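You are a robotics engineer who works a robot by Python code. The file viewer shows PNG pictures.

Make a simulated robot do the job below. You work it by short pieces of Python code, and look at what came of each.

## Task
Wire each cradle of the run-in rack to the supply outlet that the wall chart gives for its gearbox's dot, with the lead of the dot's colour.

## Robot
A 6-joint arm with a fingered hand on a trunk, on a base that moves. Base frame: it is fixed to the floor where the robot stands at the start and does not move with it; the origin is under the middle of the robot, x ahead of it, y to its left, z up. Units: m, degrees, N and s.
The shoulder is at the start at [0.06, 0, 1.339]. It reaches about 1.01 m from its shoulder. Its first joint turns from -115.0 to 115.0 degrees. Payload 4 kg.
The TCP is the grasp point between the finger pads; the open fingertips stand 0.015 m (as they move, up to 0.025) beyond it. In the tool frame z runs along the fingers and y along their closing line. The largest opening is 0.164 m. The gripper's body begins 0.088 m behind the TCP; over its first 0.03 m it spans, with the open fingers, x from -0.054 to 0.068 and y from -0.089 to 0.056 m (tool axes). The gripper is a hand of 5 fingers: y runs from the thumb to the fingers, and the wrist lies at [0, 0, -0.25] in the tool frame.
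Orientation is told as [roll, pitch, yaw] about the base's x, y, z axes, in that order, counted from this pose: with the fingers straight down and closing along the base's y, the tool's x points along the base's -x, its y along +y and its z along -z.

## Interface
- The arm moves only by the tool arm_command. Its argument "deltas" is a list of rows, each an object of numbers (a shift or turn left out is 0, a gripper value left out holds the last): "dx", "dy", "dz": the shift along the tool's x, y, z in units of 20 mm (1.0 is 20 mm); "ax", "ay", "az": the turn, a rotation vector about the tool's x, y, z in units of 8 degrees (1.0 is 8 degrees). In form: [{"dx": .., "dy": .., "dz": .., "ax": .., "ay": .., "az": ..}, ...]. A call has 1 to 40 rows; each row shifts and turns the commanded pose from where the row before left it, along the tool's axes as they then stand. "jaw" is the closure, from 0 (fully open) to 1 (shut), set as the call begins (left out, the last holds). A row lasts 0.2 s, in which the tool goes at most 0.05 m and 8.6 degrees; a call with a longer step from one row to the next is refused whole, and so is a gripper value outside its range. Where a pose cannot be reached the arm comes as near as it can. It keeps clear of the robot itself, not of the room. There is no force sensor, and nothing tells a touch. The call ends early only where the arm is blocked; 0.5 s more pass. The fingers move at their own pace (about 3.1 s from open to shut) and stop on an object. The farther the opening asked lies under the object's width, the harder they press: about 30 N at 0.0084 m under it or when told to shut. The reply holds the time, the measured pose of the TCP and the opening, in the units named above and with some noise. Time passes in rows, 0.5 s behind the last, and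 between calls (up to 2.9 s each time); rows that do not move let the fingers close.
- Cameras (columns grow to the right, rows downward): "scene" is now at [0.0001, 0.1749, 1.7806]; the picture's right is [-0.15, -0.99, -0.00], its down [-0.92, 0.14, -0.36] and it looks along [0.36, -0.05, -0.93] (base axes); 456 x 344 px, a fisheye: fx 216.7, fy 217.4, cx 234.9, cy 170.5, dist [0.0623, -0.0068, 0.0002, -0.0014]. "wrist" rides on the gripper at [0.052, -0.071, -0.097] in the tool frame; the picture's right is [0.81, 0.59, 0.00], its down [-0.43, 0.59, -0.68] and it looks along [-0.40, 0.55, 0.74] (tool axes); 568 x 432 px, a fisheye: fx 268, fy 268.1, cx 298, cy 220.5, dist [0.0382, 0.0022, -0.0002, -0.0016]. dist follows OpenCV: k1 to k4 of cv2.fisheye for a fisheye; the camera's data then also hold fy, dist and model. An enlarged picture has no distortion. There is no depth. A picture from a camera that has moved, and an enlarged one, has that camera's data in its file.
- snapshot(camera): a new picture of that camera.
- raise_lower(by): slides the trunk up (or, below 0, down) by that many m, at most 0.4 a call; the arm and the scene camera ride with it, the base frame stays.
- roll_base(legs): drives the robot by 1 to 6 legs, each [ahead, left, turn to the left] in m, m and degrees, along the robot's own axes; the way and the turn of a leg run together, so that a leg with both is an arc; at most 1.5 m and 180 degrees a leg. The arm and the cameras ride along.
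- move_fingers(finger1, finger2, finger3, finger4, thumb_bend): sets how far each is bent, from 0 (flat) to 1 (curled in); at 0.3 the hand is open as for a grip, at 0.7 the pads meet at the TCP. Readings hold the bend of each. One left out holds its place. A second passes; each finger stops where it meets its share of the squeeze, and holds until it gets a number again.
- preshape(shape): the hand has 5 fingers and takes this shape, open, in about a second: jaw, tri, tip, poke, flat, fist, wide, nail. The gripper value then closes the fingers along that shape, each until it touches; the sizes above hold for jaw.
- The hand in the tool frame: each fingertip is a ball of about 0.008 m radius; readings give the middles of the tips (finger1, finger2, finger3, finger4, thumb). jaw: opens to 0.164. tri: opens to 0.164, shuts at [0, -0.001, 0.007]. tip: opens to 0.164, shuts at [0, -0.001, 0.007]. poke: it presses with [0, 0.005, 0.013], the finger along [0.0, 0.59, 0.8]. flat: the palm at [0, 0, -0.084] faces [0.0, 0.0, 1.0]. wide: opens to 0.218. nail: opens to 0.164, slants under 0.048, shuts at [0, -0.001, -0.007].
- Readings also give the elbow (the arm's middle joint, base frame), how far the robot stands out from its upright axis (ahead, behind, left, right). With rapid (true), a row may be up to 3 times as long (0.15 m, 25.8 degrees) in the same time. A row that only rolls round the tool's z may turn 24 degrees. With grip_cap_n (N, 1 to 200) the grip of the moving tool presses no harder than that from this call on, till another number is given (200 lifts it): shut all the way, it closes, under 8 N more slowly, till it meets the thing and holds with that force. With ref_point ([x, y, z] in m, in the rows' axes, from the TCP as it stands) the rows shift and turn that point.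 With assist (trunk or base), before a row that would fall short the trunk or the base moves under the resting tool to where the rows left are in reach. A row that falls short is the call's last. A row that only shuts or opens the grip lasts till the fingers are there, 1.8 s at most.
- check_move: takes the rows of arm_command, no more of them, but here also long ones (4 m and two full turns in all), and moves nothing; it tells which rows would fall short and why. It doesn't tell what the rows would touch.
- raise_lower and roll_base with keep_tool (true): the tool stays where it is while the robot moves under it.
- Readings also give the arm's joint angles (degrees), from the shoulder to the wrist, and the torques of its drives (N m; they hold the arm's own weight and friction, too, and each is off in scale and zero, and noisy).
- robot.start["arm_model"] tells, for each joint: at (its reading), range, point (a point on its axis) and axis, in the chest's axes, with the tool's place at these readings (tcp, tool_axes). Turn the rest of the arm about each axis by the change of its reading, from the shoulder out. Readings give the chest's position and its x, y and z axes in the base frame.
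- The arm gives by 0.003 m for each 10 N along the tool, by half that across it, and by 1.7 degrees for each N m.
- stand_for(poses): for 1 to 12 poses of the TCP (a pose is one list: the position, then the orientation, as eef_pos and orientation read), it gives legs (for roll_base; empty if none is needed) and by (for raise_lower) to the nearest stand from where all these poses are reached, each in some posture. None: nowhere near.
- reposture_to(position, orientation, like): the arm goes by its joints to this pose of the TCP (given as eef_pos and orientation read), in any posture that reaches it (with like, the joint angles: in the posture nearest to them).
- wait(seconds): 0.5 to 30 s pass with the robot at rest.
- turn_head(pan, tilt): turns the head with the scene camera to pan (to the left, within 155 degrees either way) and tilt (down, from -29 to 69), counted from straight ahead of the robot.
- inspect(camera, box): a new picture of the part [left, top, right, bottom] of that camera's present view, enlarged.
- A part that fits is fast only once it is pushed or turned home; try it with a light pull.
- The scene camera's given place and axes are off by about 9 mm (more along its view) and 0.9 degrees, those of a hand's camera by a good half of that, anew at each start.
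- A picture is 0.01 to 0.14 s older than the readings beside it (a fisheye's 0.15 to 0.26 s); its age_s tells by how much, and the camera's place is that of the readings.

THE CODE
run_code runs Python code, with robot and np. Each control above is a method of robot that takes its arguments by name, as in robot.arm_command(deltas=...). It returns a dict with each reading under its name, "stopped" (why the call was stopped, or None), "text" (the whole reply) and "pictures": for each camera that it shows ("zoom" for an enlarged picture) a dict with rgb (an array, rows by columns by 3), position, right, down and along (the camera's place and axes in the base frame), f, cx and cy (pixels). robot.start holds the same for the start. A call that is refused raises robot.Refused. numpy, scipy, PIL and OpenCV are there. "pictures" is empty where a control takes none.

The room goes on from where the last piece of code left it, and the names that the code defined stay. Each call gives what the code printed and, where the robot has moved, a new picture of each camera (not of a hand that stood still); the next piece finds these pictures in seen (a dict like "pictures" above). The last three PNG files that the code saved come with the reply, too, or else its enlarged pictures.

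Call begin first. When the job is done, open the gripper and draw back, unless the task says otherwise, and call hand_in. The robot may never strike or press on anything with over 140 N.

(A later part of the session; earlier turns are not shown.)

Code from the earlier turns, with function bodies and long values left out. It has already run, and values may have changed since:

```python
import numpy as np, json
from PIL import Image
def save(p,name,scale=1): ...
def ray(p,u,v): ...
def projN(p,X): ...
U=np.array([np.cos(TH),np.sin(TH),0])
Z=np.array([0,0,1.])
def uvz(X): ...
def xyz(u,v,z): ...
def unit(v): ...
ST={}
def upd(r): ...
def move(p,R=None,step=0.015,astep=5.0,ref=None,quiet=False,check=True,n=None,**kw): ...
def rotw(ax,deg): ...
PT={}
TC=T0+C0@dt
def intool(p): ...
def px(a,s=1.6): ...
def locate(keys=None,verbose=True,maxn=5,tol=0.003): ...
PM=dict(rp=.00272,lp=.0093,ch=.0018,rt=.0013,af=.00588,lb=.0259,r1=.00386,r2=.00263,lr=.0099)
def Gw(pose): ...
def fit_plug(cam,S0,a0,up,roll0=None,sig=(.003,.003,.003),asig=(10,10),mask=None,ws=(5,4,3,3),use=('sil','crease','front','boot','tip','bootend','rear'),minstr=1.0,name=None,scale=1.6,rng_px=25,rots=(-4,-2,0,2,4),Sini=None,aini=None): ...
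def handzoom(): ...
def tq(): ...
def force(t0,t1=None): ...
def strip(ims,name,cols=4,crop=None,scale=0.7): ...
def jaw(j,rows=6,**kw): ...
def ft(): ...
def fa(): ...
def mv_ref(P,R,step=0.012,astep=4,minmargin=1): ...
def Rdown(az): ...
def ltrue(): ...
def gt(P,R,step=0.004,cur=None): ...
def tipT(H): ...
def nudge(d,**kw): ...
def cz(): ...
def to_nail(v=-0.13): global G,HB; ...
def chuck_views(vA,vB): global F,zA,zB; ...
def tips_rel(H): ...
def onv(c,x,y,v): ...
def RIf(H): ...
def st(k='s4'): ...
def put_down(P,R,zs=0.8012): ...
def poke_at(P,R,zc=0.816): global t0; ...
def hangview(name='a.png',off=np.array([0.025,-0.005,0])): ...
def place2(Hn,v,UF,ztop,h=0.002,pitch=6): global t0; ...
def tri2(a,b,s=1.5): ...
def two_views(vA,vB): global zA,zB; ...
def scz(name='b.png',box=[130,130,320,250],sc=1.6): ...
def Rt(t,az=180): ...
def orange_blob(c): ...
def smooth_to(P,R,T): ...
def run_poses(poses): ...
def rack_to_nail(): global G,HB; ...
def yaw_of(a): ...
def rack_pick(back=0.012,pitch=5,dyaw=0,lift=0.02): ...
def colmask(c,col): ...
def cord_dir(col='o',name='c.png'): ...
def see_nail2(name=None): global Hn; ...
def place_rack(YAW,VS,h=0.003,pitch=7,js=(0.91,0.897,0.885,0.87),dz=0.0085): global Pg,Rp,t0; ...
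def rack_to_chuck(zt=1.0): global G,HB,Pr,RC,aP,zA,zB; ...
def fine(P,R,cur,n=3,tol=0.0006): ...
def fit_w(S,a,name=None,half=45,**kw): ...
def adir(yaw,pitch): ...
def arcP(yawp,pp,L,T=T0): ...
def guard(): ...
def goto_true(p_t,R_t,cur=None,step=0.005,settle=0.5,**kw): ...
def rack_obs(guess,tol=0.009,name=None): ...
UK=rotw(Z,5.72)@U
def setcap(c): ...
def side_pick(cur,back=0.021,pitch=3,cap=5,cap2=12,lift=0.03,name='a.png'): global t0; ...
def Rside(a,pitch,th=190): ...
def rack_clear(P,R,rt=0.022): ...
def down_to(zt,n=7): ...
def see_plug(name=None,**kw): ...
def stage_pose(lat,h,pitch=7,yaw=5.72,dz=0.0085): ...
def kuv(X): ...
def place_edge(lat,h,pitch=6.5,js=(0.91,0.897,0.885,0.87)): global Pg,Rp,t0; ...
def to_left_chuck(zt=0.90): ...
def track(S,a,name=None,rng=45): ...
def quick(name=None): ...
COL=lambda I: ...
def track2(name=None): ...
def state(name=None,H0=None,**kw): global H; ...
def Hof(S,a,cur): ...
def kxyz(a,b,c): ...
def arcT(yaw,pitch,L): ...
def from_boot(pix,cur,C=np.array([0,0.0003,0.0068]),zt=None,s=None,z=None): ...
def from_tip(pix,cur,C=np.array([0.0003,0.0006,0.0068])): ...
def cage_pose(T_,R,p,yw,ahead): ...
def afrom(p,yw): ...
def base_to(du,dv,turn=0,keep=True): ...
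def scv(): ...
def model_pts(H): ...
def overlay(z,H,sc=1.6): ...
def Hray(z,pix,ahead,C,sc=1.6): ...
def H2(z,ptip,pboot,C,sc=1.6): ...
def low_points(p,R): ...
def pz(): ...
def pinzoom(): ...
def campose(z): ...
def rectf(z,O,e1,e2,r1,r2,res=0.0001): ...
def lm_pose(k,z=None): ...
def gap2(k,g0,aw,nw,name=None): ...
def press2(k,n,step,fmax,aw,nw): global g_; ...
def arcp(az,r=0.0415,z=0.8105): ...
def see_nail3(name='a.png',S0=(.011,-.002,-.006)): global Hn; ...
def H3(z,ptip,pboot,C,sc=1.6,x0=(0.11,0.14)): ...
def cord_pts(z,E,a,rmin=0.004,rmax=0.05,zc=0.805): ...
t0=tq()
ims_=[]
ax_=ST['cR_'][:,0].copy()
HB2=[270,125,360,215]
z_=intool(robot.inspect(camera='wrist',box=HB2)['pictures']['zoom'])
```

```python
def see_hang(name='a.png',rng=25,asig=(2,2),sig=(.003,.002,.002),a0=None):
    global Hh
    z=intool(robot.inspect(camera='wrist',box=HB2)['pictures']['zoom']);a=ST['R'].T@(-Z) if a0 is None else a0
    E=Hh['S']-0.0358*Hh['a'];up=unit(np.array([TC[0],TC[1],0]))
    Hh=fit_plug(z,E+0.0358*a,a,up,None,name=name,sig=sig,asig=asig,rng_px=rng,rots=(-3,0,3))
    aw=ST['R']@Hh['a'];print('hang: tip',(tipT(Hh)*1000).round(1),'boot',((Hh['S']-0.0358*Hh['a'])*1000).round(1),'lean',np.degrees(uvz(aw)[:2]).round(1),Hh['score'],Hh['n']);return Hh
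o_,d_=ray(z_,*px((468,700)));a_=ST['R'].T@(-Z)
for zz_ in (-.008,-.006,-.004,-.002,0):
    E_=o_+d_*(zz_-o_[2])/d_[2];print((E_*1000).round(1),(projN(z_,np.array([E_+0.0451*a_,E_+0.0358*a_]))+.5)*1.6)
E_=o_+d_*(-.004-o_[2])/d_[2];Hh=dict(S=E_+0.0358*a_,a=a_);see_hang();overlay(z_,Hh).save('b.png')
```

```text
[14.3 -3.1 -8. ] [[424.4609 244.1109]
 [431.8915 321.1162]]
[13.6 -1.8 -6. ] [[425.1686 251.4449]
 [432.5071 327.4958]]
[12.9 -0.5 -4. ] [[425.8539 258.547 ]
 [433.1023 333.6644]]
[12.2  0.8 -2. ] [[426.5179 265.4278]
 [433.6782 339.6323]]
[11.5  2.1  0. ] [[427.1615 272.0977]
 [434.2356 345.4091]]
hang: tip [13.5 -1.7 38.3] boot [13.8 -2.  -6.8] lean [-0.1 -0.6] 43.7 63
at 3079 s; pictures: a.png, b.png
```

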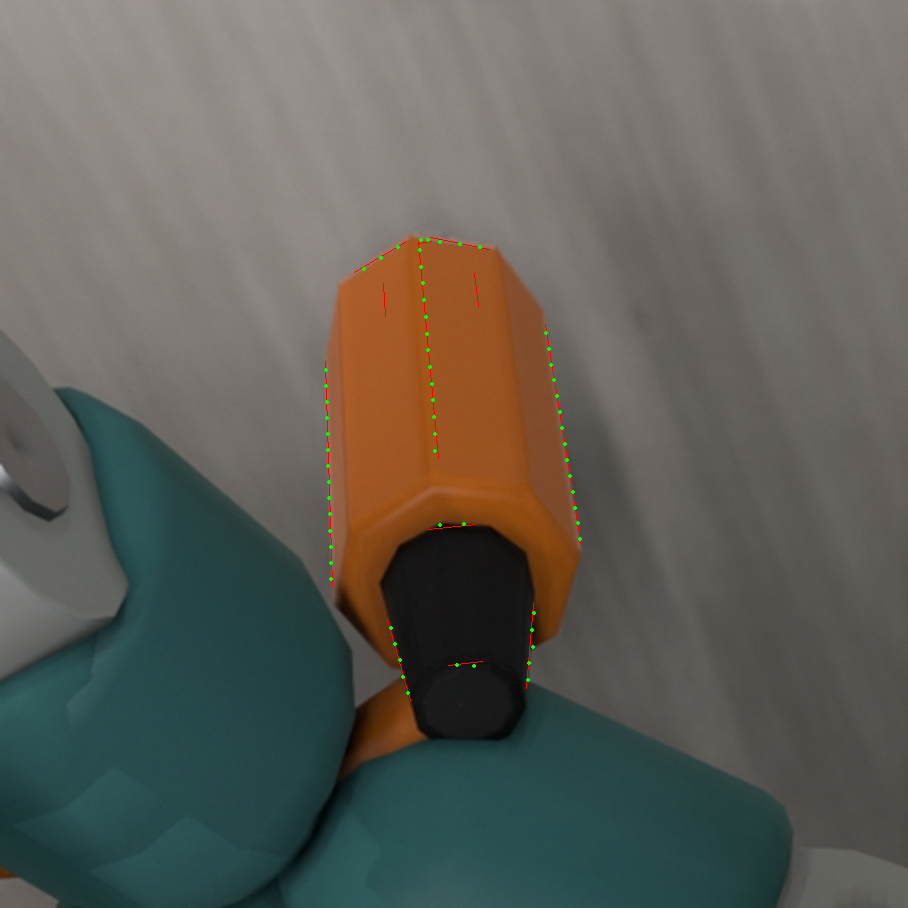

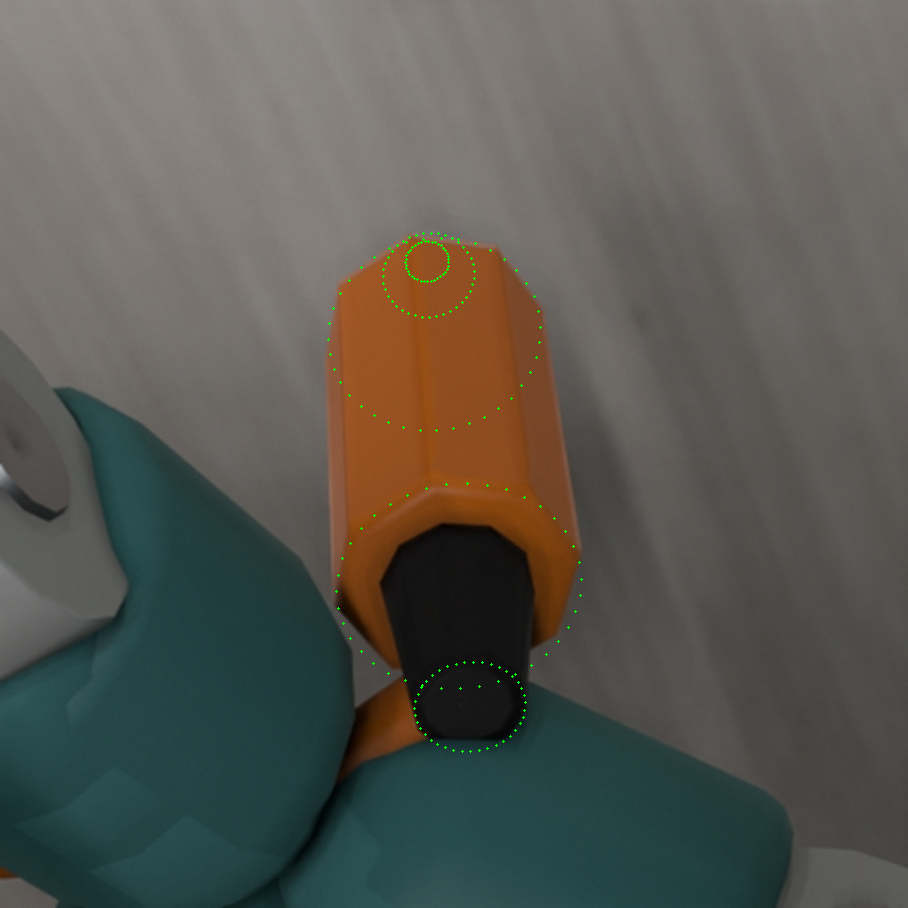

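```python
G=tipT(Hh);Rh=Rdown(12)
P_=ST['cp_']+ST['cR_']@G
mv_ref(np.r_[P_[:2],0.856],Rh,step=0.005)
mv_ref(xyz(0.76,-0.40,0.856),Rh,step=0.006);upd(robot.wait(seconds=1));see_hang(None)
mv_ref(PT['r3']+0.014*Z-0.012*UK,Rh,step=0.005);upd(robot.wait(seconds=2));see_hang();pc_=locate();print(fa())
```

```text
G [ 0.688  -0.3273  0.8558] err mm [ 0.8  1.1 -0.2] deg [-0.09  0.11 -0.4 ] q [-23.1  28.1   0.  108.1  -0.3  43.7  70.4]
G [ 0.7594 -0.3994  0.8558] err mm [-0.5  0.8 -0.2] deg [-0.07  0.21 -0.4 ] q [-17.2  39.    0.   89.6  -0.2  51.4  64.4]
hang: tip [16.7 -4.  35. ] boot [ 15.1  -4.7 -10.1] lean [ 2.1 -0.5] 31.3 56
G [ 0.8333 -0.4455  0.8506] err mm [-1.7  0.5 -1.8] deg [-0.07  0.21 -0.4 ] q [-14.9  52.4   0.   66.4  -0.2  61.1  62.1]
hang: tip [14.4 -5.6 36.3] boot [14.7 -3.8 -8.8] lean [-0.9  2.1] 31.2 57
locate ['r3'] corr mm [-0.3   0.27 -0.11] deg [0.002 0.002 0.001] res 0.1
[[92, -30, 3], [6, 6, -6], [-6, 6, -6], [-100, -33, 1], [0, -7, -6]]
at 3093 s; pictures: scene, wrist, a.png
```

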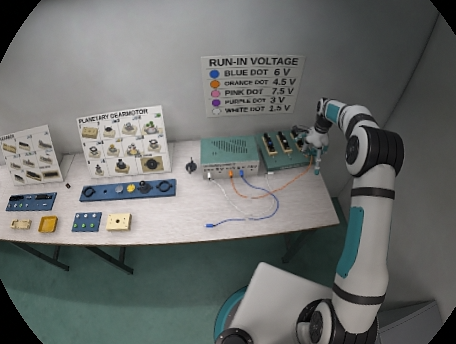

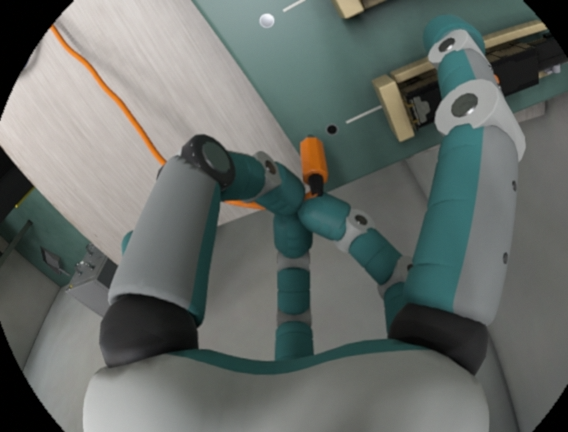

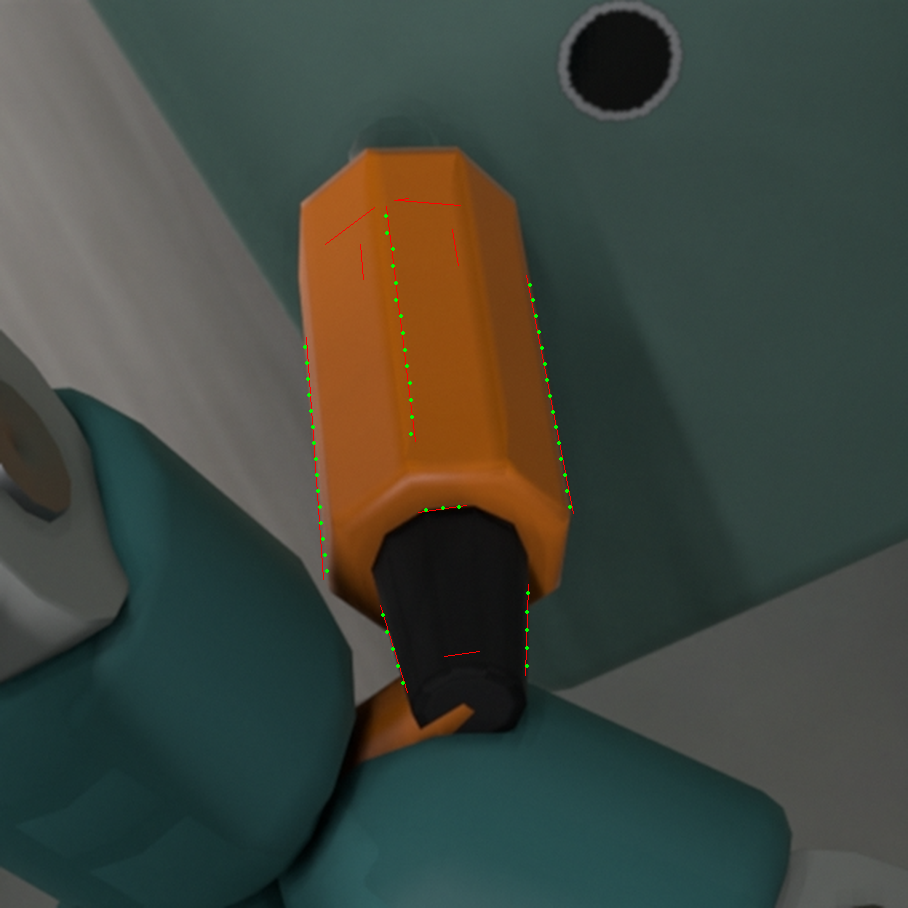

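```python
def hz2(): return robot.inspect(camera='wrist',box=HB2)['pictures']['zoom']
ims_=[]
for i_ in range(8):
    upd(robot.wait(seconds=0.6));ims_.append(hz2())
strip(ims_,'a.png',cols=4,scale=0.6);print(ST['r']['time_s'])
```

```text
3097.6
at 3098 s; pictures: scene, wrist, a.png
```

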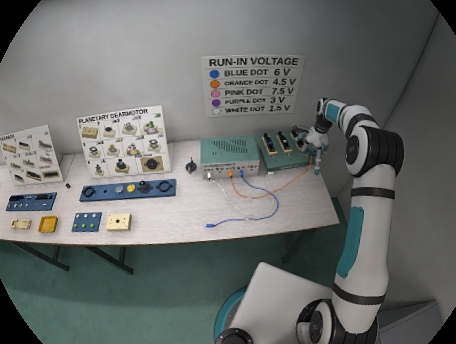

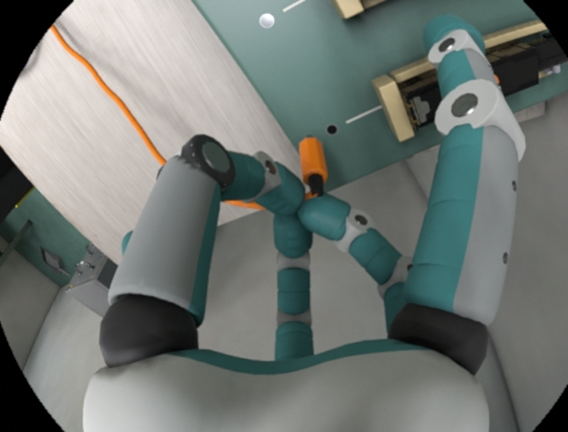

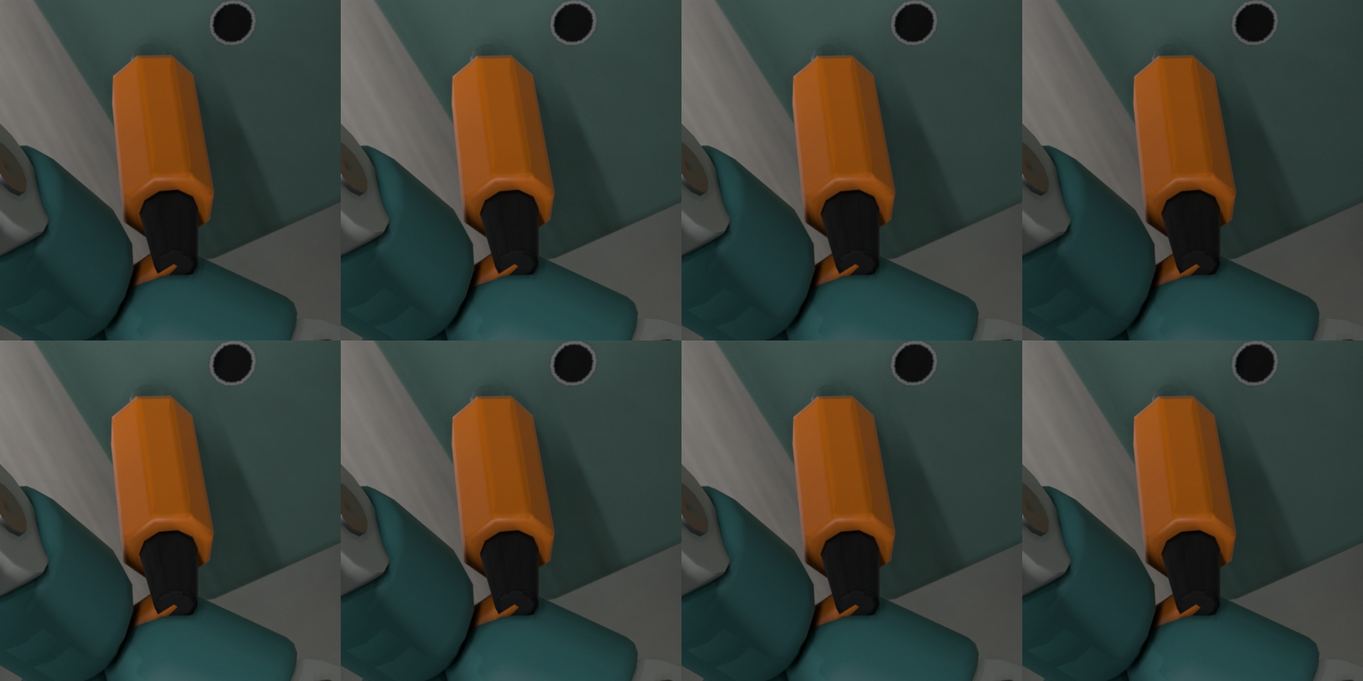

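```python
def hang_from(ptip,pboot=(470,700),zb=-0.0062,name='a.png'):
    global Hh
    z=intool(hz2());o,d=ray(z,*px(pboot));E=o+d*(zb-o[2])/d[2];o,d1=ray(z,*px(ptip))
    b=d1@(E-o);t=b+np.sqrt(b*b-(E-o)@(E-o)+0.0451**2);a=unit(o+t*d1-E);Hh=dict(S=E+0.0358*a,a=a);print('start lean',np.degrees(uvz(ST['R']@a)[:2]).round(1))
    see_hang(name,rng=8,asig=(3,3),sig=(.002,.002,.002),a0=a);return z
z_=hang_from((397,150));overlay(z_,Hh).save('b.png')
```

```text
start lean [0.9 8.7]
hang: tip [16.1 -9.6 38.3] boot [13.1 -0.7 -5.8] lean [ 1.4 11.8] 56.1 77
at 3098 s; pictures: a.png, b.png
```

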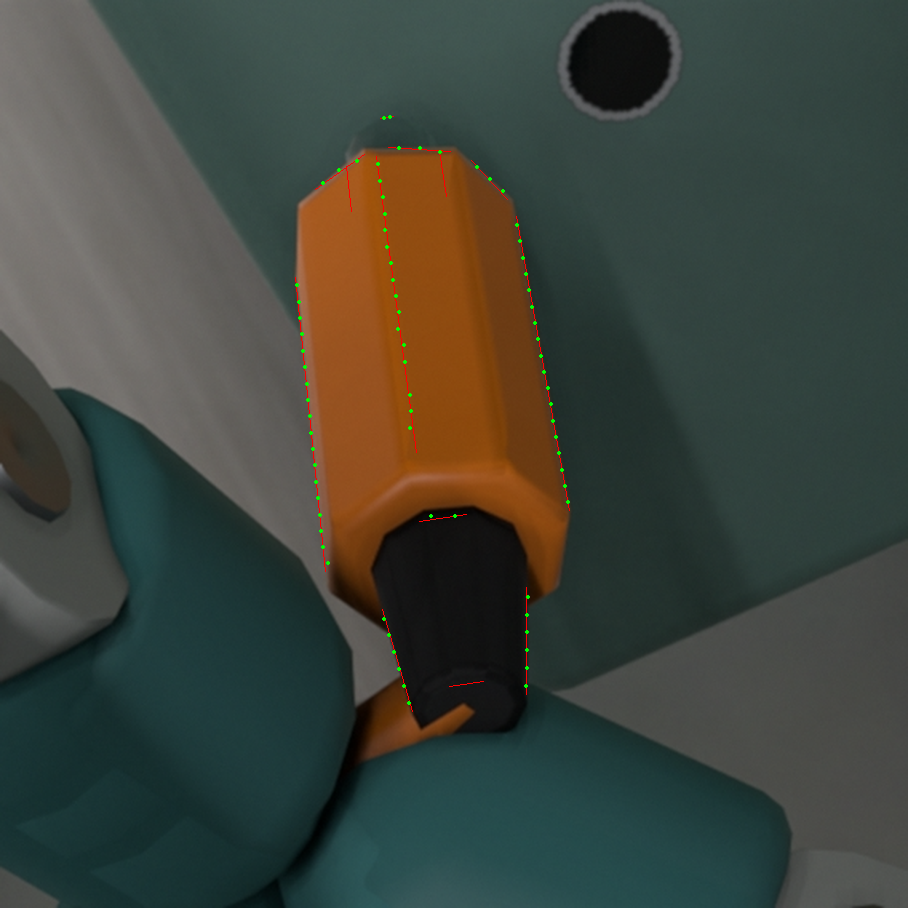

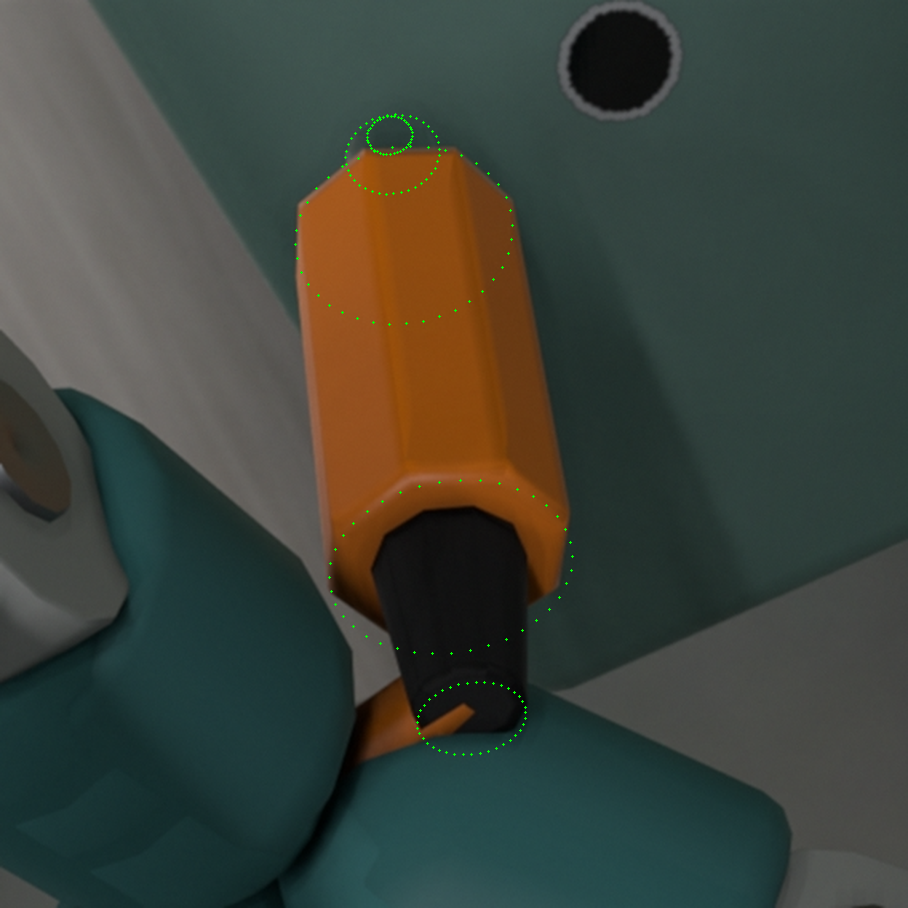

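```python
def hang2(ptip,pboot=(470,700),zb=-0.0065,z=None):
    global Hh
    z=intool(hz2()) if z is None else z;o,d=ray(z,*px(pboot));E=o+d*(zb-o[2])/d[2];o,d1=ray(z,*px(ptip))
    b=d1@(E-o);t=b+np.sqrt(b*b-(E-o)@(E-o)+0.0451**2);a=unit(o+t*d1-E);Hh=dict(S=E+0.0358*a,a=a);print('tip',(tipT(Hh)*1000).round(1),'lean',np.degrees(uvz(ST['R']@a)[:2]).round(1));return z
z_=hang2((391,138));overlay(z_,Hh).save('b.png');G=tipT(Hh)
rayw=Rh@unit(G-TC);print(uvz(rayw))
cur=gt(PT['r3']+0.008*Z-0.004*UK,Rh,step=0.003);im1_=hz2()
cur=gt(PT['r3']-0.006*rayw,Rh,step=0.002,cur=cur);upd(robot.wait(seconds=1));z_=intool(hz2());overlay(z_,Hh).save('a.png')
```

```text
tip [16.2 -9.5 37.9] lean [0.9 9.8]
[-0.13   -0.3977 -0.9083]
ring [ 842.5 -444.3  847. ] want [ 843.  -445.1  846.4]
ring [ 849.1 -443.1  843.4] want [ 847.8 -442.3  843.8]
at 3103 s; pictures: scene, wrist, b.png, a.png
```

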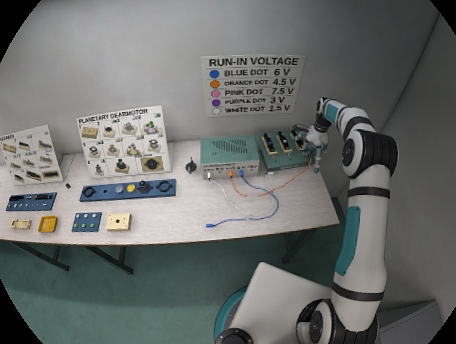

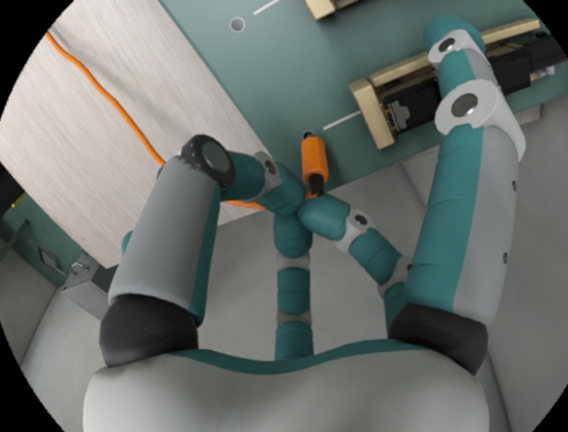

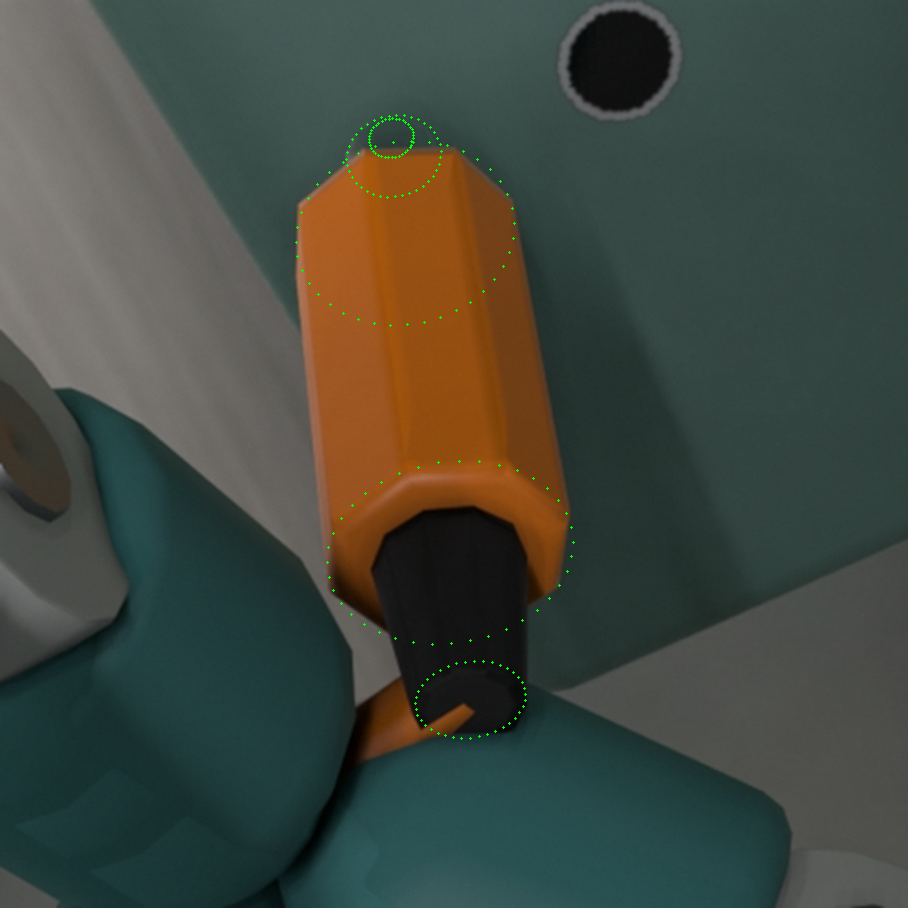

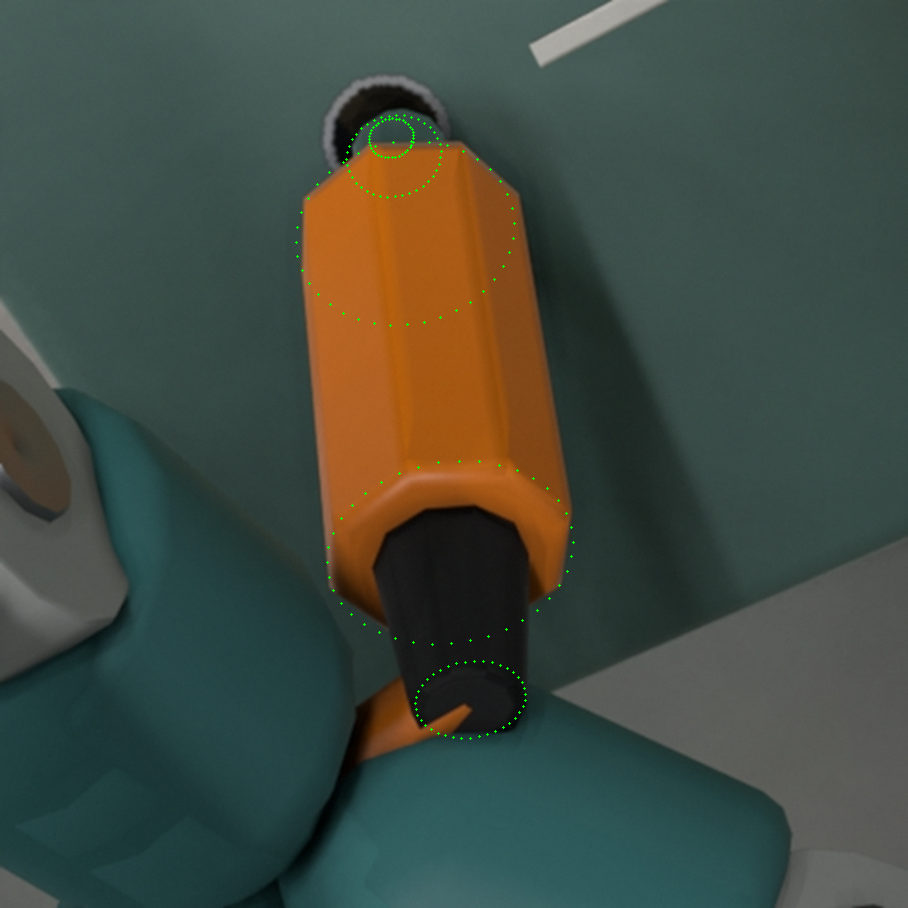

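```python
Rh=rotw(U,-9)@Rdown(12);rayw=Rh@unit(G-TC);print(uvz(rayw))
P_=ST['cp_']+ST['cR_']@G;mv_ref(P_+0.002*Z,Rh,step=0.003,astep=1.5);upd(robot.wait(seconds=1))
KEYS=['r1','r2']
cur=gt(PT['r3']-0.006*rayw,Rh,step=0.002);upd(robot.wait(seconds=1));z_=intool(hz2());overlay(z_,Hh).save('a.png')
print([kuv(ST['p']+ST['R']@f_) for f_ in np.array(ST['r']['fingertips'])])
```

```text
[-0.13   -0.5349 -0.8349]
G [ 0.8497 -0.443   0.8461] err mm [-0.6 -0.3 -0.7] deg [ 0.31 -0.01  0.03] q [-18.3  53.8   0.   65.1 -10.   59.6  69.9]
ring [ 847.8 -442.8  843.1] want [ 847.8 -441.5  843.4]
[array([103.8, -40.7,  34. ]), array([ 21.9, -84. ,  51.1]), array([  9.5, -85. ,  51.5]), array([-87.7, -57.3,  41.5]), array([ 14. , -71.6,  49.6])]
at 3108 s; pictures: scene, wrist, a.png
```

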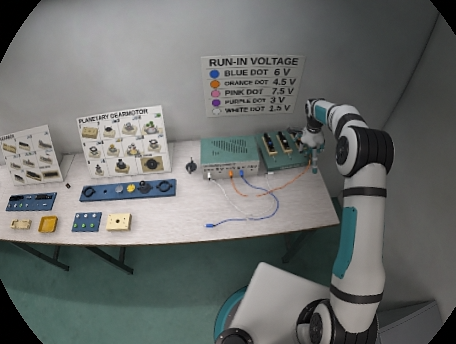

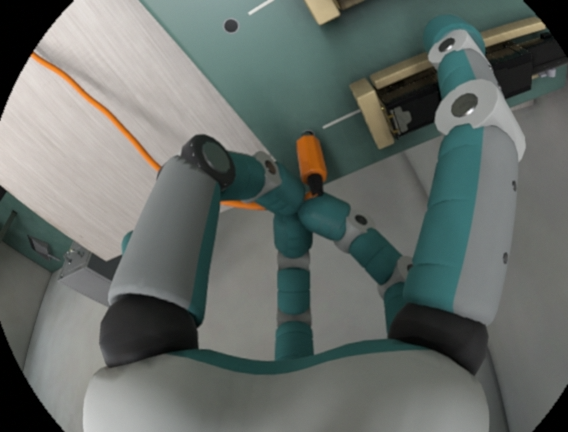

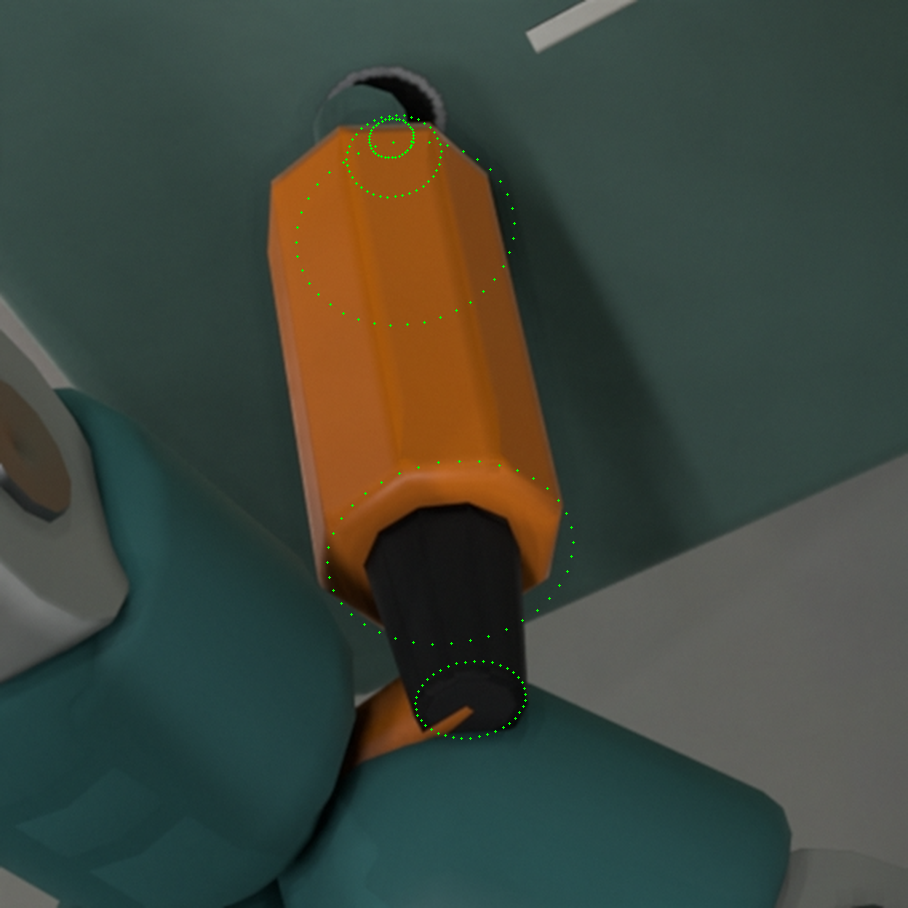

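```python
z_=hang2((357,110),(470,702),z=z_);G=tipT(Hh);rayw=Rh@unit(G-TC)
cur=fine(PT['r3']-0.003*rayw,Rh,ltrue(),n=3);upd(robot.wait(seconds=1));z_=intool(hz2());overlay(z_,Hh).save('a.png');pc_=locate()
```

```text
tip [ 15.7 -12.3  37.4] lean [-0.2  4.2]
ring [ 847.1 -442.8  840.3] want [ 847.4 -443.1  840.9]
locate ['r2'] corr mm [-0.79  1.54  0.07] deg [0.01  0.001 0.009] res 0.3
at 3110 s; pictures: scene, wrist, a.png
```

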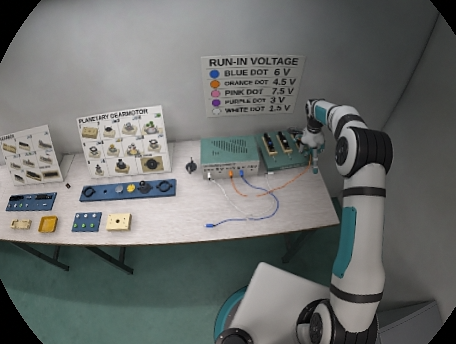

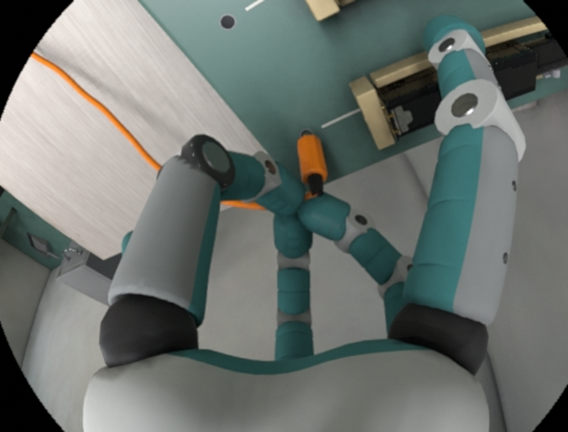

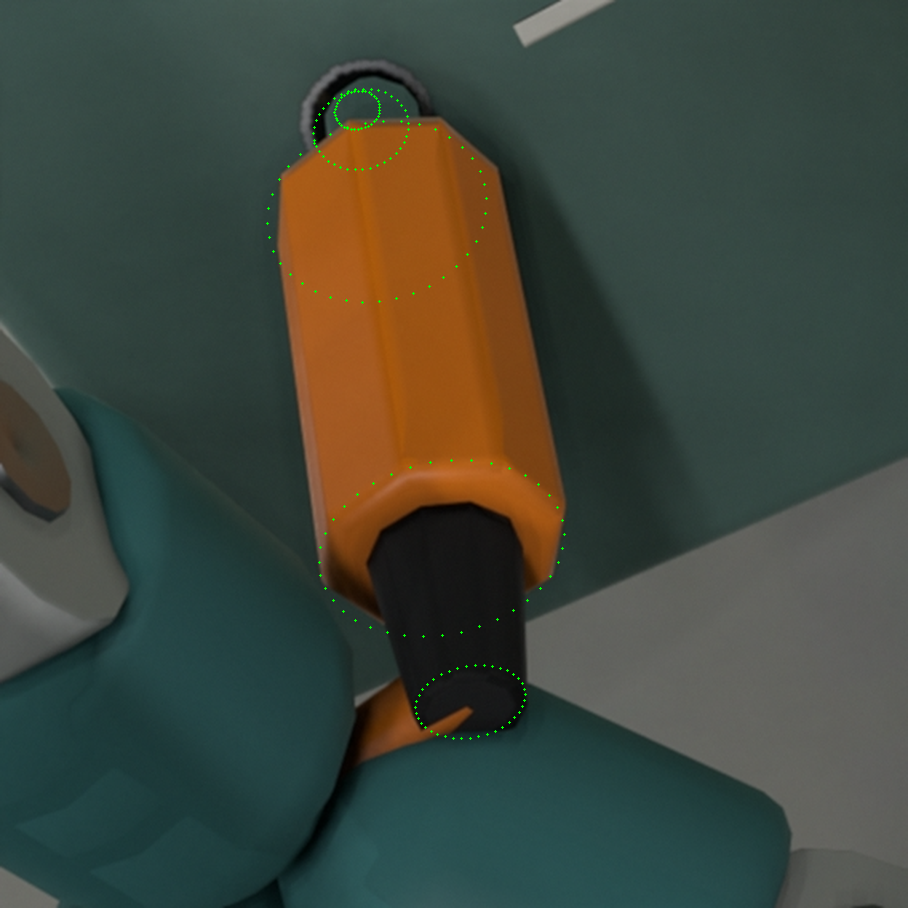

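```python
ims_=[];t0=tq()
for i_ in range(6):
    nudge(0.0013*(rayw if i_<1 else -Z)) ;upd(robot.wait(seconds=0.5));cur=ltrue();print((uvz(Gw(cur)-PT['r3'])*1000).round(1),force(t0).round(1));ims_.append(hz2())
strip(ims_,'a.png',cols=3,scale=0.8)
```

```text
[-1.   1.2  1.6] [0.1 0.  0.1]
[-0.6  1.6  0. ] [ 0.1 -0.1  0.4]
[-0.3 -0.6 -0.9] [-0.1 -0.2  1.5]
[-0.8  1.2 -1.7] [ 0.  -0.2  1.7]
[-0.4  0.6 -3.2] [ 0.  -0.2  1.8]
[ 0.2  1.2 -3.5] [ 0.1 -0.2  2.2]
at 3116 s; pictures: scene, wrist, a.png
```

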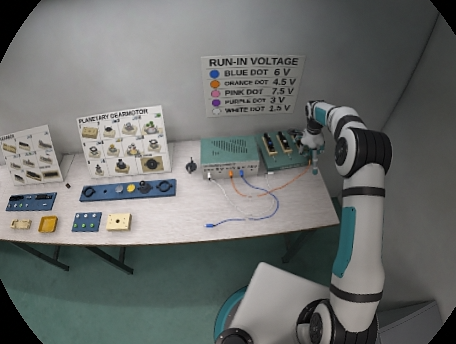

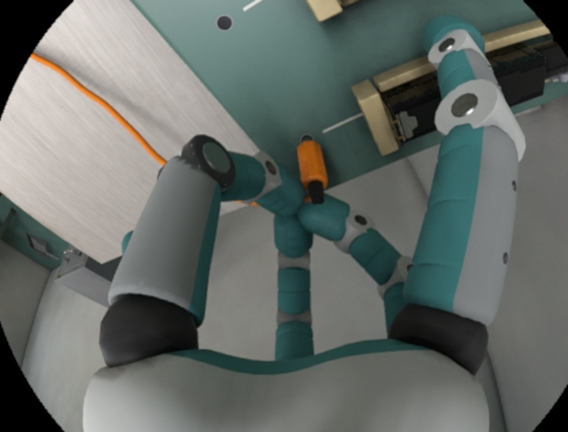

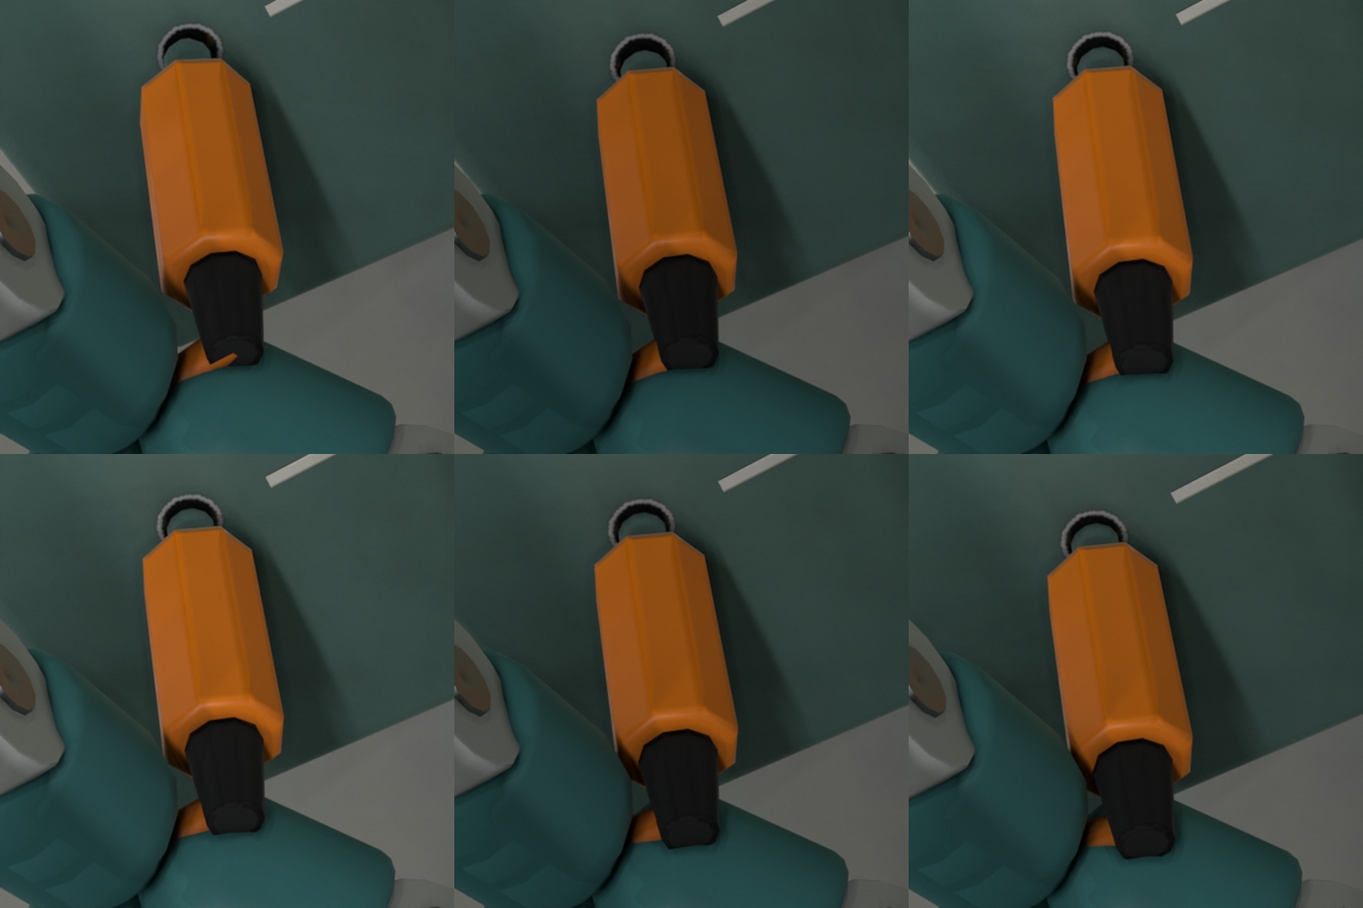

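```python
pc_=locate();zz_=robot.inspect(camera='wrist',box=[268,122,358,212])['pictures']['zoom'];z_=intool(zz_);save(z_,'a.png',1.6)
zp_=robot.inspect(camera='wrist',box=[288,122,328,162])['pictures']['zoom'];I_=np.clip(np.asarray(zp_['rgb']).astype(float)*2,0,255).astype(np.uint8);Image.fromarray(I_).resize((900,900),Image.LANCZOS).save('b.png')
```

```text
locate ['r2'] corr mm [ 0.08  0.91 -0.08] deg [ 0.003 -0.001 -0.   ] res 0.2
at 3116 s; pictures: a.png, b.png
```

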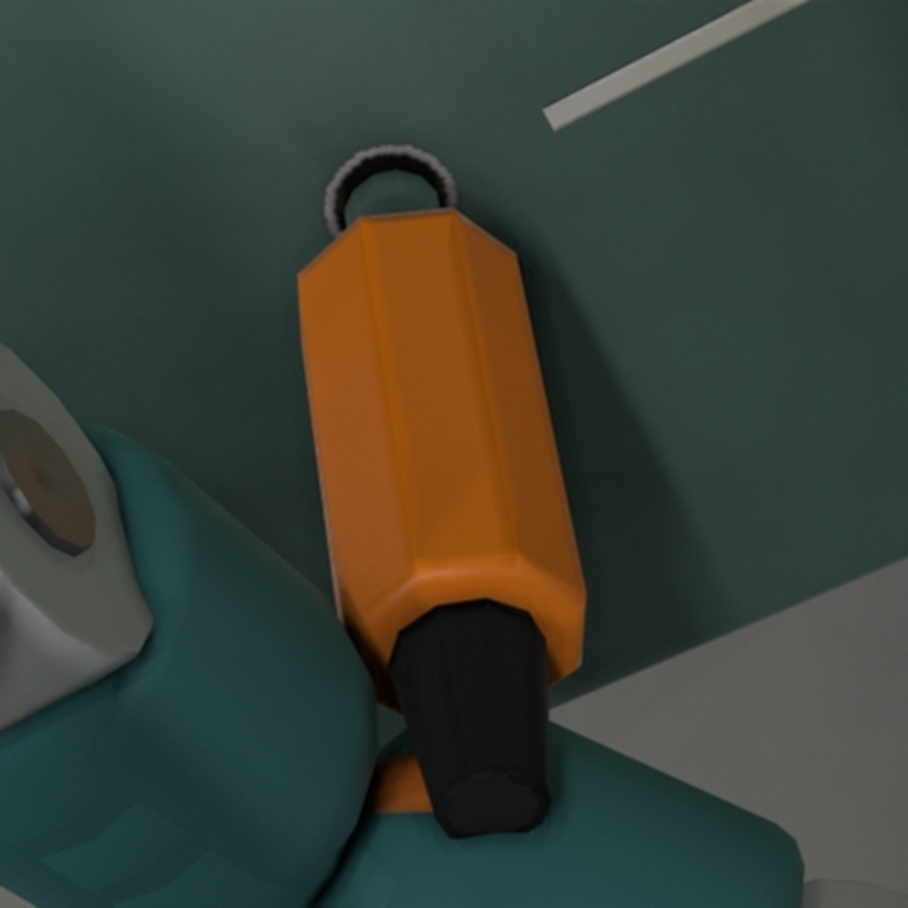

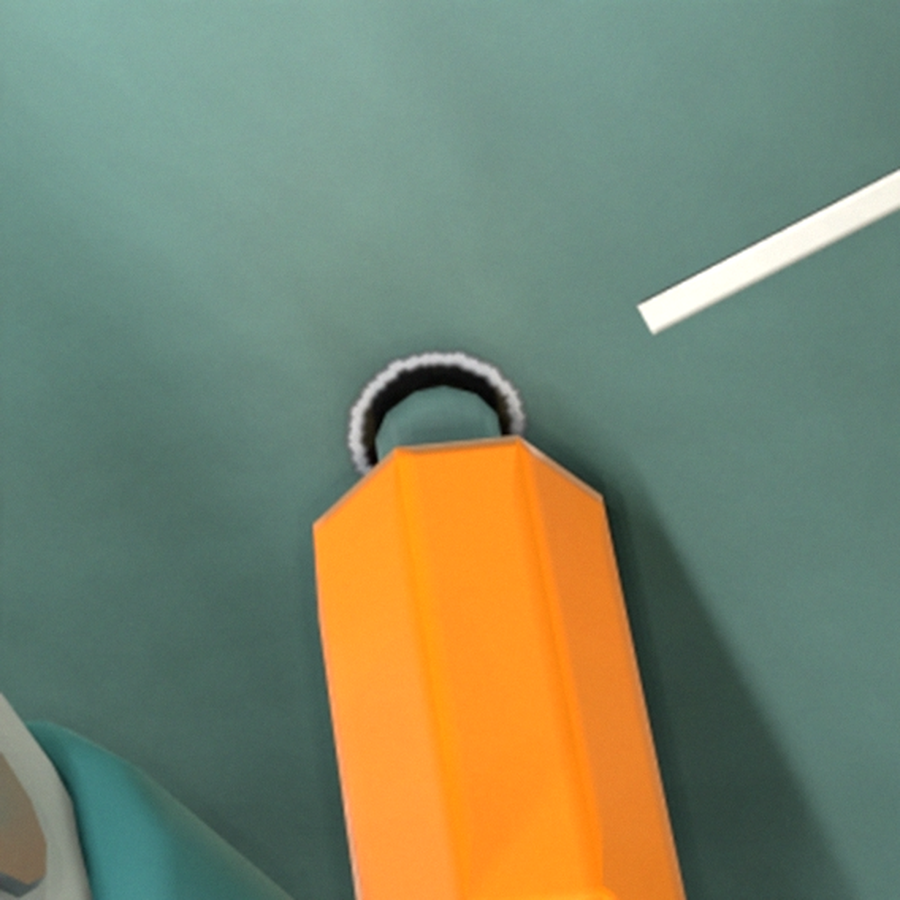

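```python
HB2=[268,125,358,215]
def press3(n,step=0.001,fmax=8,d=None,name='a.png'):
    ims=[]
    for i in range(n):
        nudge(step*(-Z if d is None else d));cur=ltrue();F=force(t0);print((uvz(Gw(cur)-PT[kk])*1000).round(1),F.round(1),ST['r']['opening'],ft());ims.append(hz2())
        if F[2]>fmax: break
    strip(ims,name,cols=3,scale=0.8)
kk='r3';press3(4)
```

```text
[-0.7  1.5 -5.3] [ 0.3 -0.6  2. ] 0.0 [[4.0, 7.0, -6.5], [-6.4, 6.2, -6.1], [-0.5, -6.8, -6.4]]
[ 0.3  1.2 -6.3] [-0.2  0.   2.6] 0.0 [[4.0, 7.0, -6.5], [-6.4, 6.2, -6.1], [-0.5, -6.8, -6.4]]
[-0.6  1.3 -8.1] [ 0.3 -0.5  2.7] 0.0 [[4.0, 7.0, -6.5], [-6.4, 6.2, -6.1], [-0.5, -6.8, -6.4]]
[-0.2  1.7 -8.1] [-0.2 -0.6  3.4] 0.0 [[4.0, 7.0, -6.5], [-6.4, 6.2, -6.1], [-0.5, -6.8, -6.4]]
at 3119 s; pictures: scene, wrist, a.png
```

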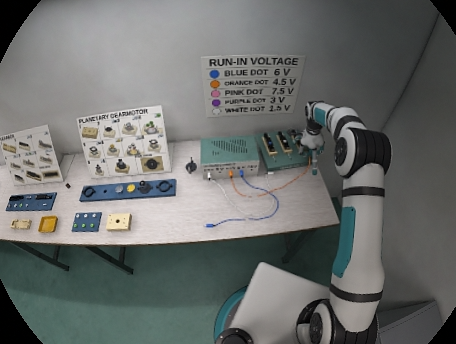

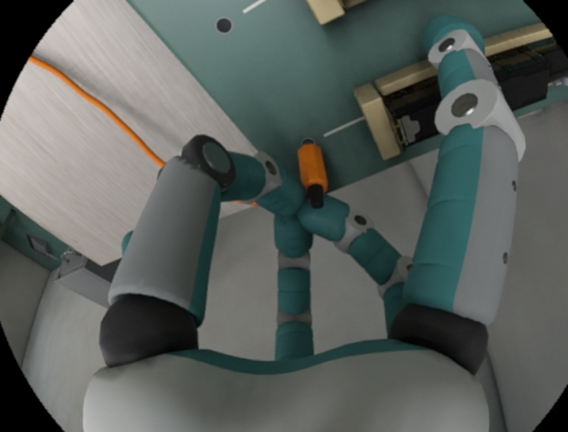

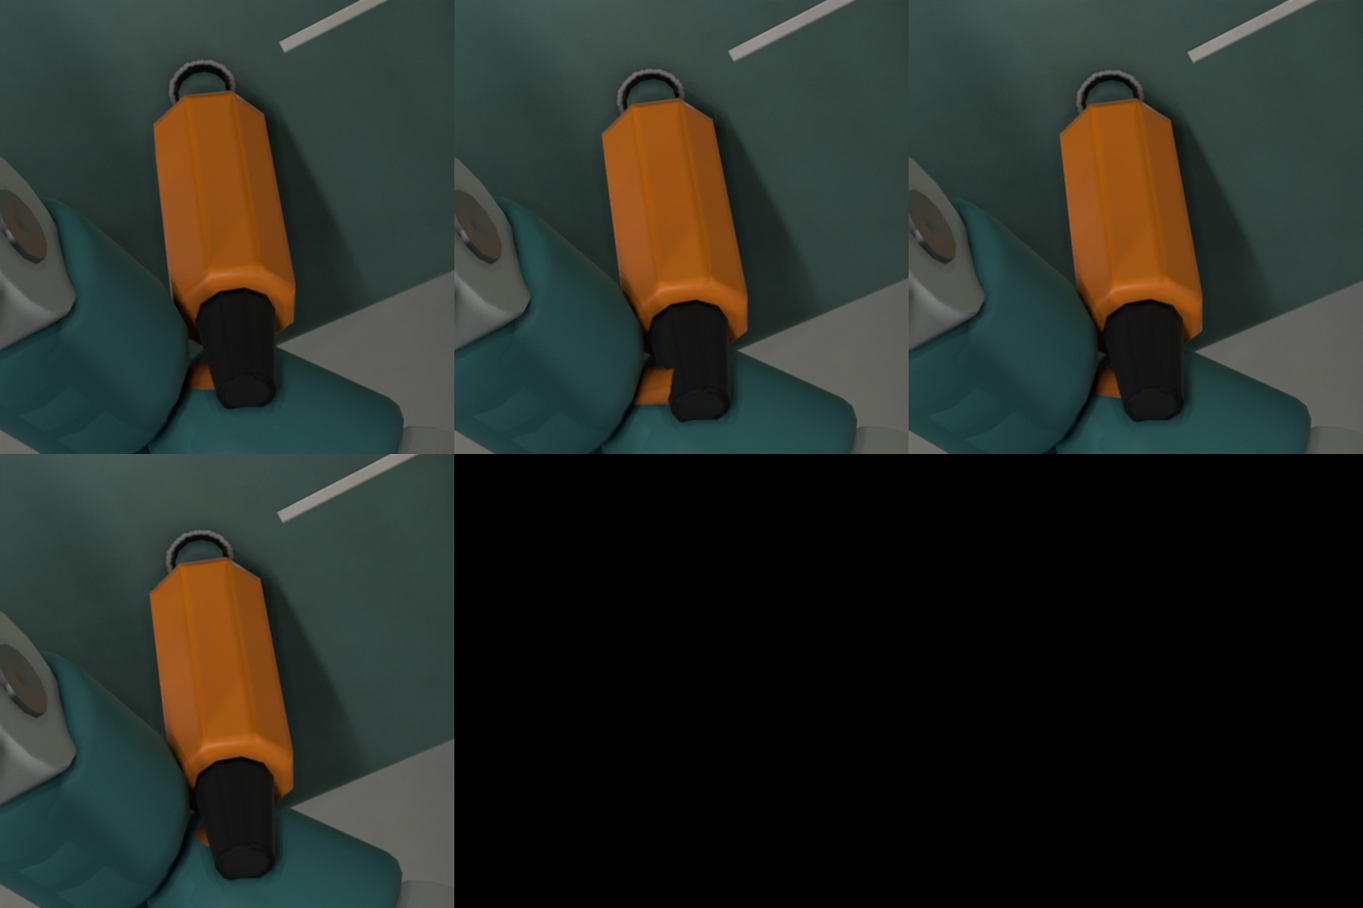

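```python
press3(5,fmax=9)
```

```text
[ -0.3   1.2 -10. ] [-0.4 -0.9  4.6] 0.0 [[4.0, 7.0, -6.5], [-6.4, 6.2, -6.1], [-0.5, -6.8, -6.4]]
[  0.    1.2 -10.2] [-0.3 -0.9  4.9] 0.0 [[4.0, 7.0, -6.5], [-6.4, 6.2, -6.1], [-0.5, -6.8, -6.4]]
[-0.2  1.4 -9.6] [-0.2 -1.3  5.8] 0.0 [[4.0, 7.0, -6.5], [-6.4, 6.2, -6.1], [-0.5, -6.8, -6.4]]
[  0.1   1.4 -11. ] [-1.  -1.1  7. ] 0.0 [[4.0, 7.0, -6.5], [-6.4, 6.2, -6.1], [-0.5, -6.8, -6.4]]
[  0.1   2.4 -10.6] [-0.9 -1.2  7.3] 0.0 [[4.0, 7.0, -6.5], [-6.4, 6.2, -6.1], [-0.5, -6.8, -6.4]]
at 3122 s; pictures: scene, wrist, a.png
```

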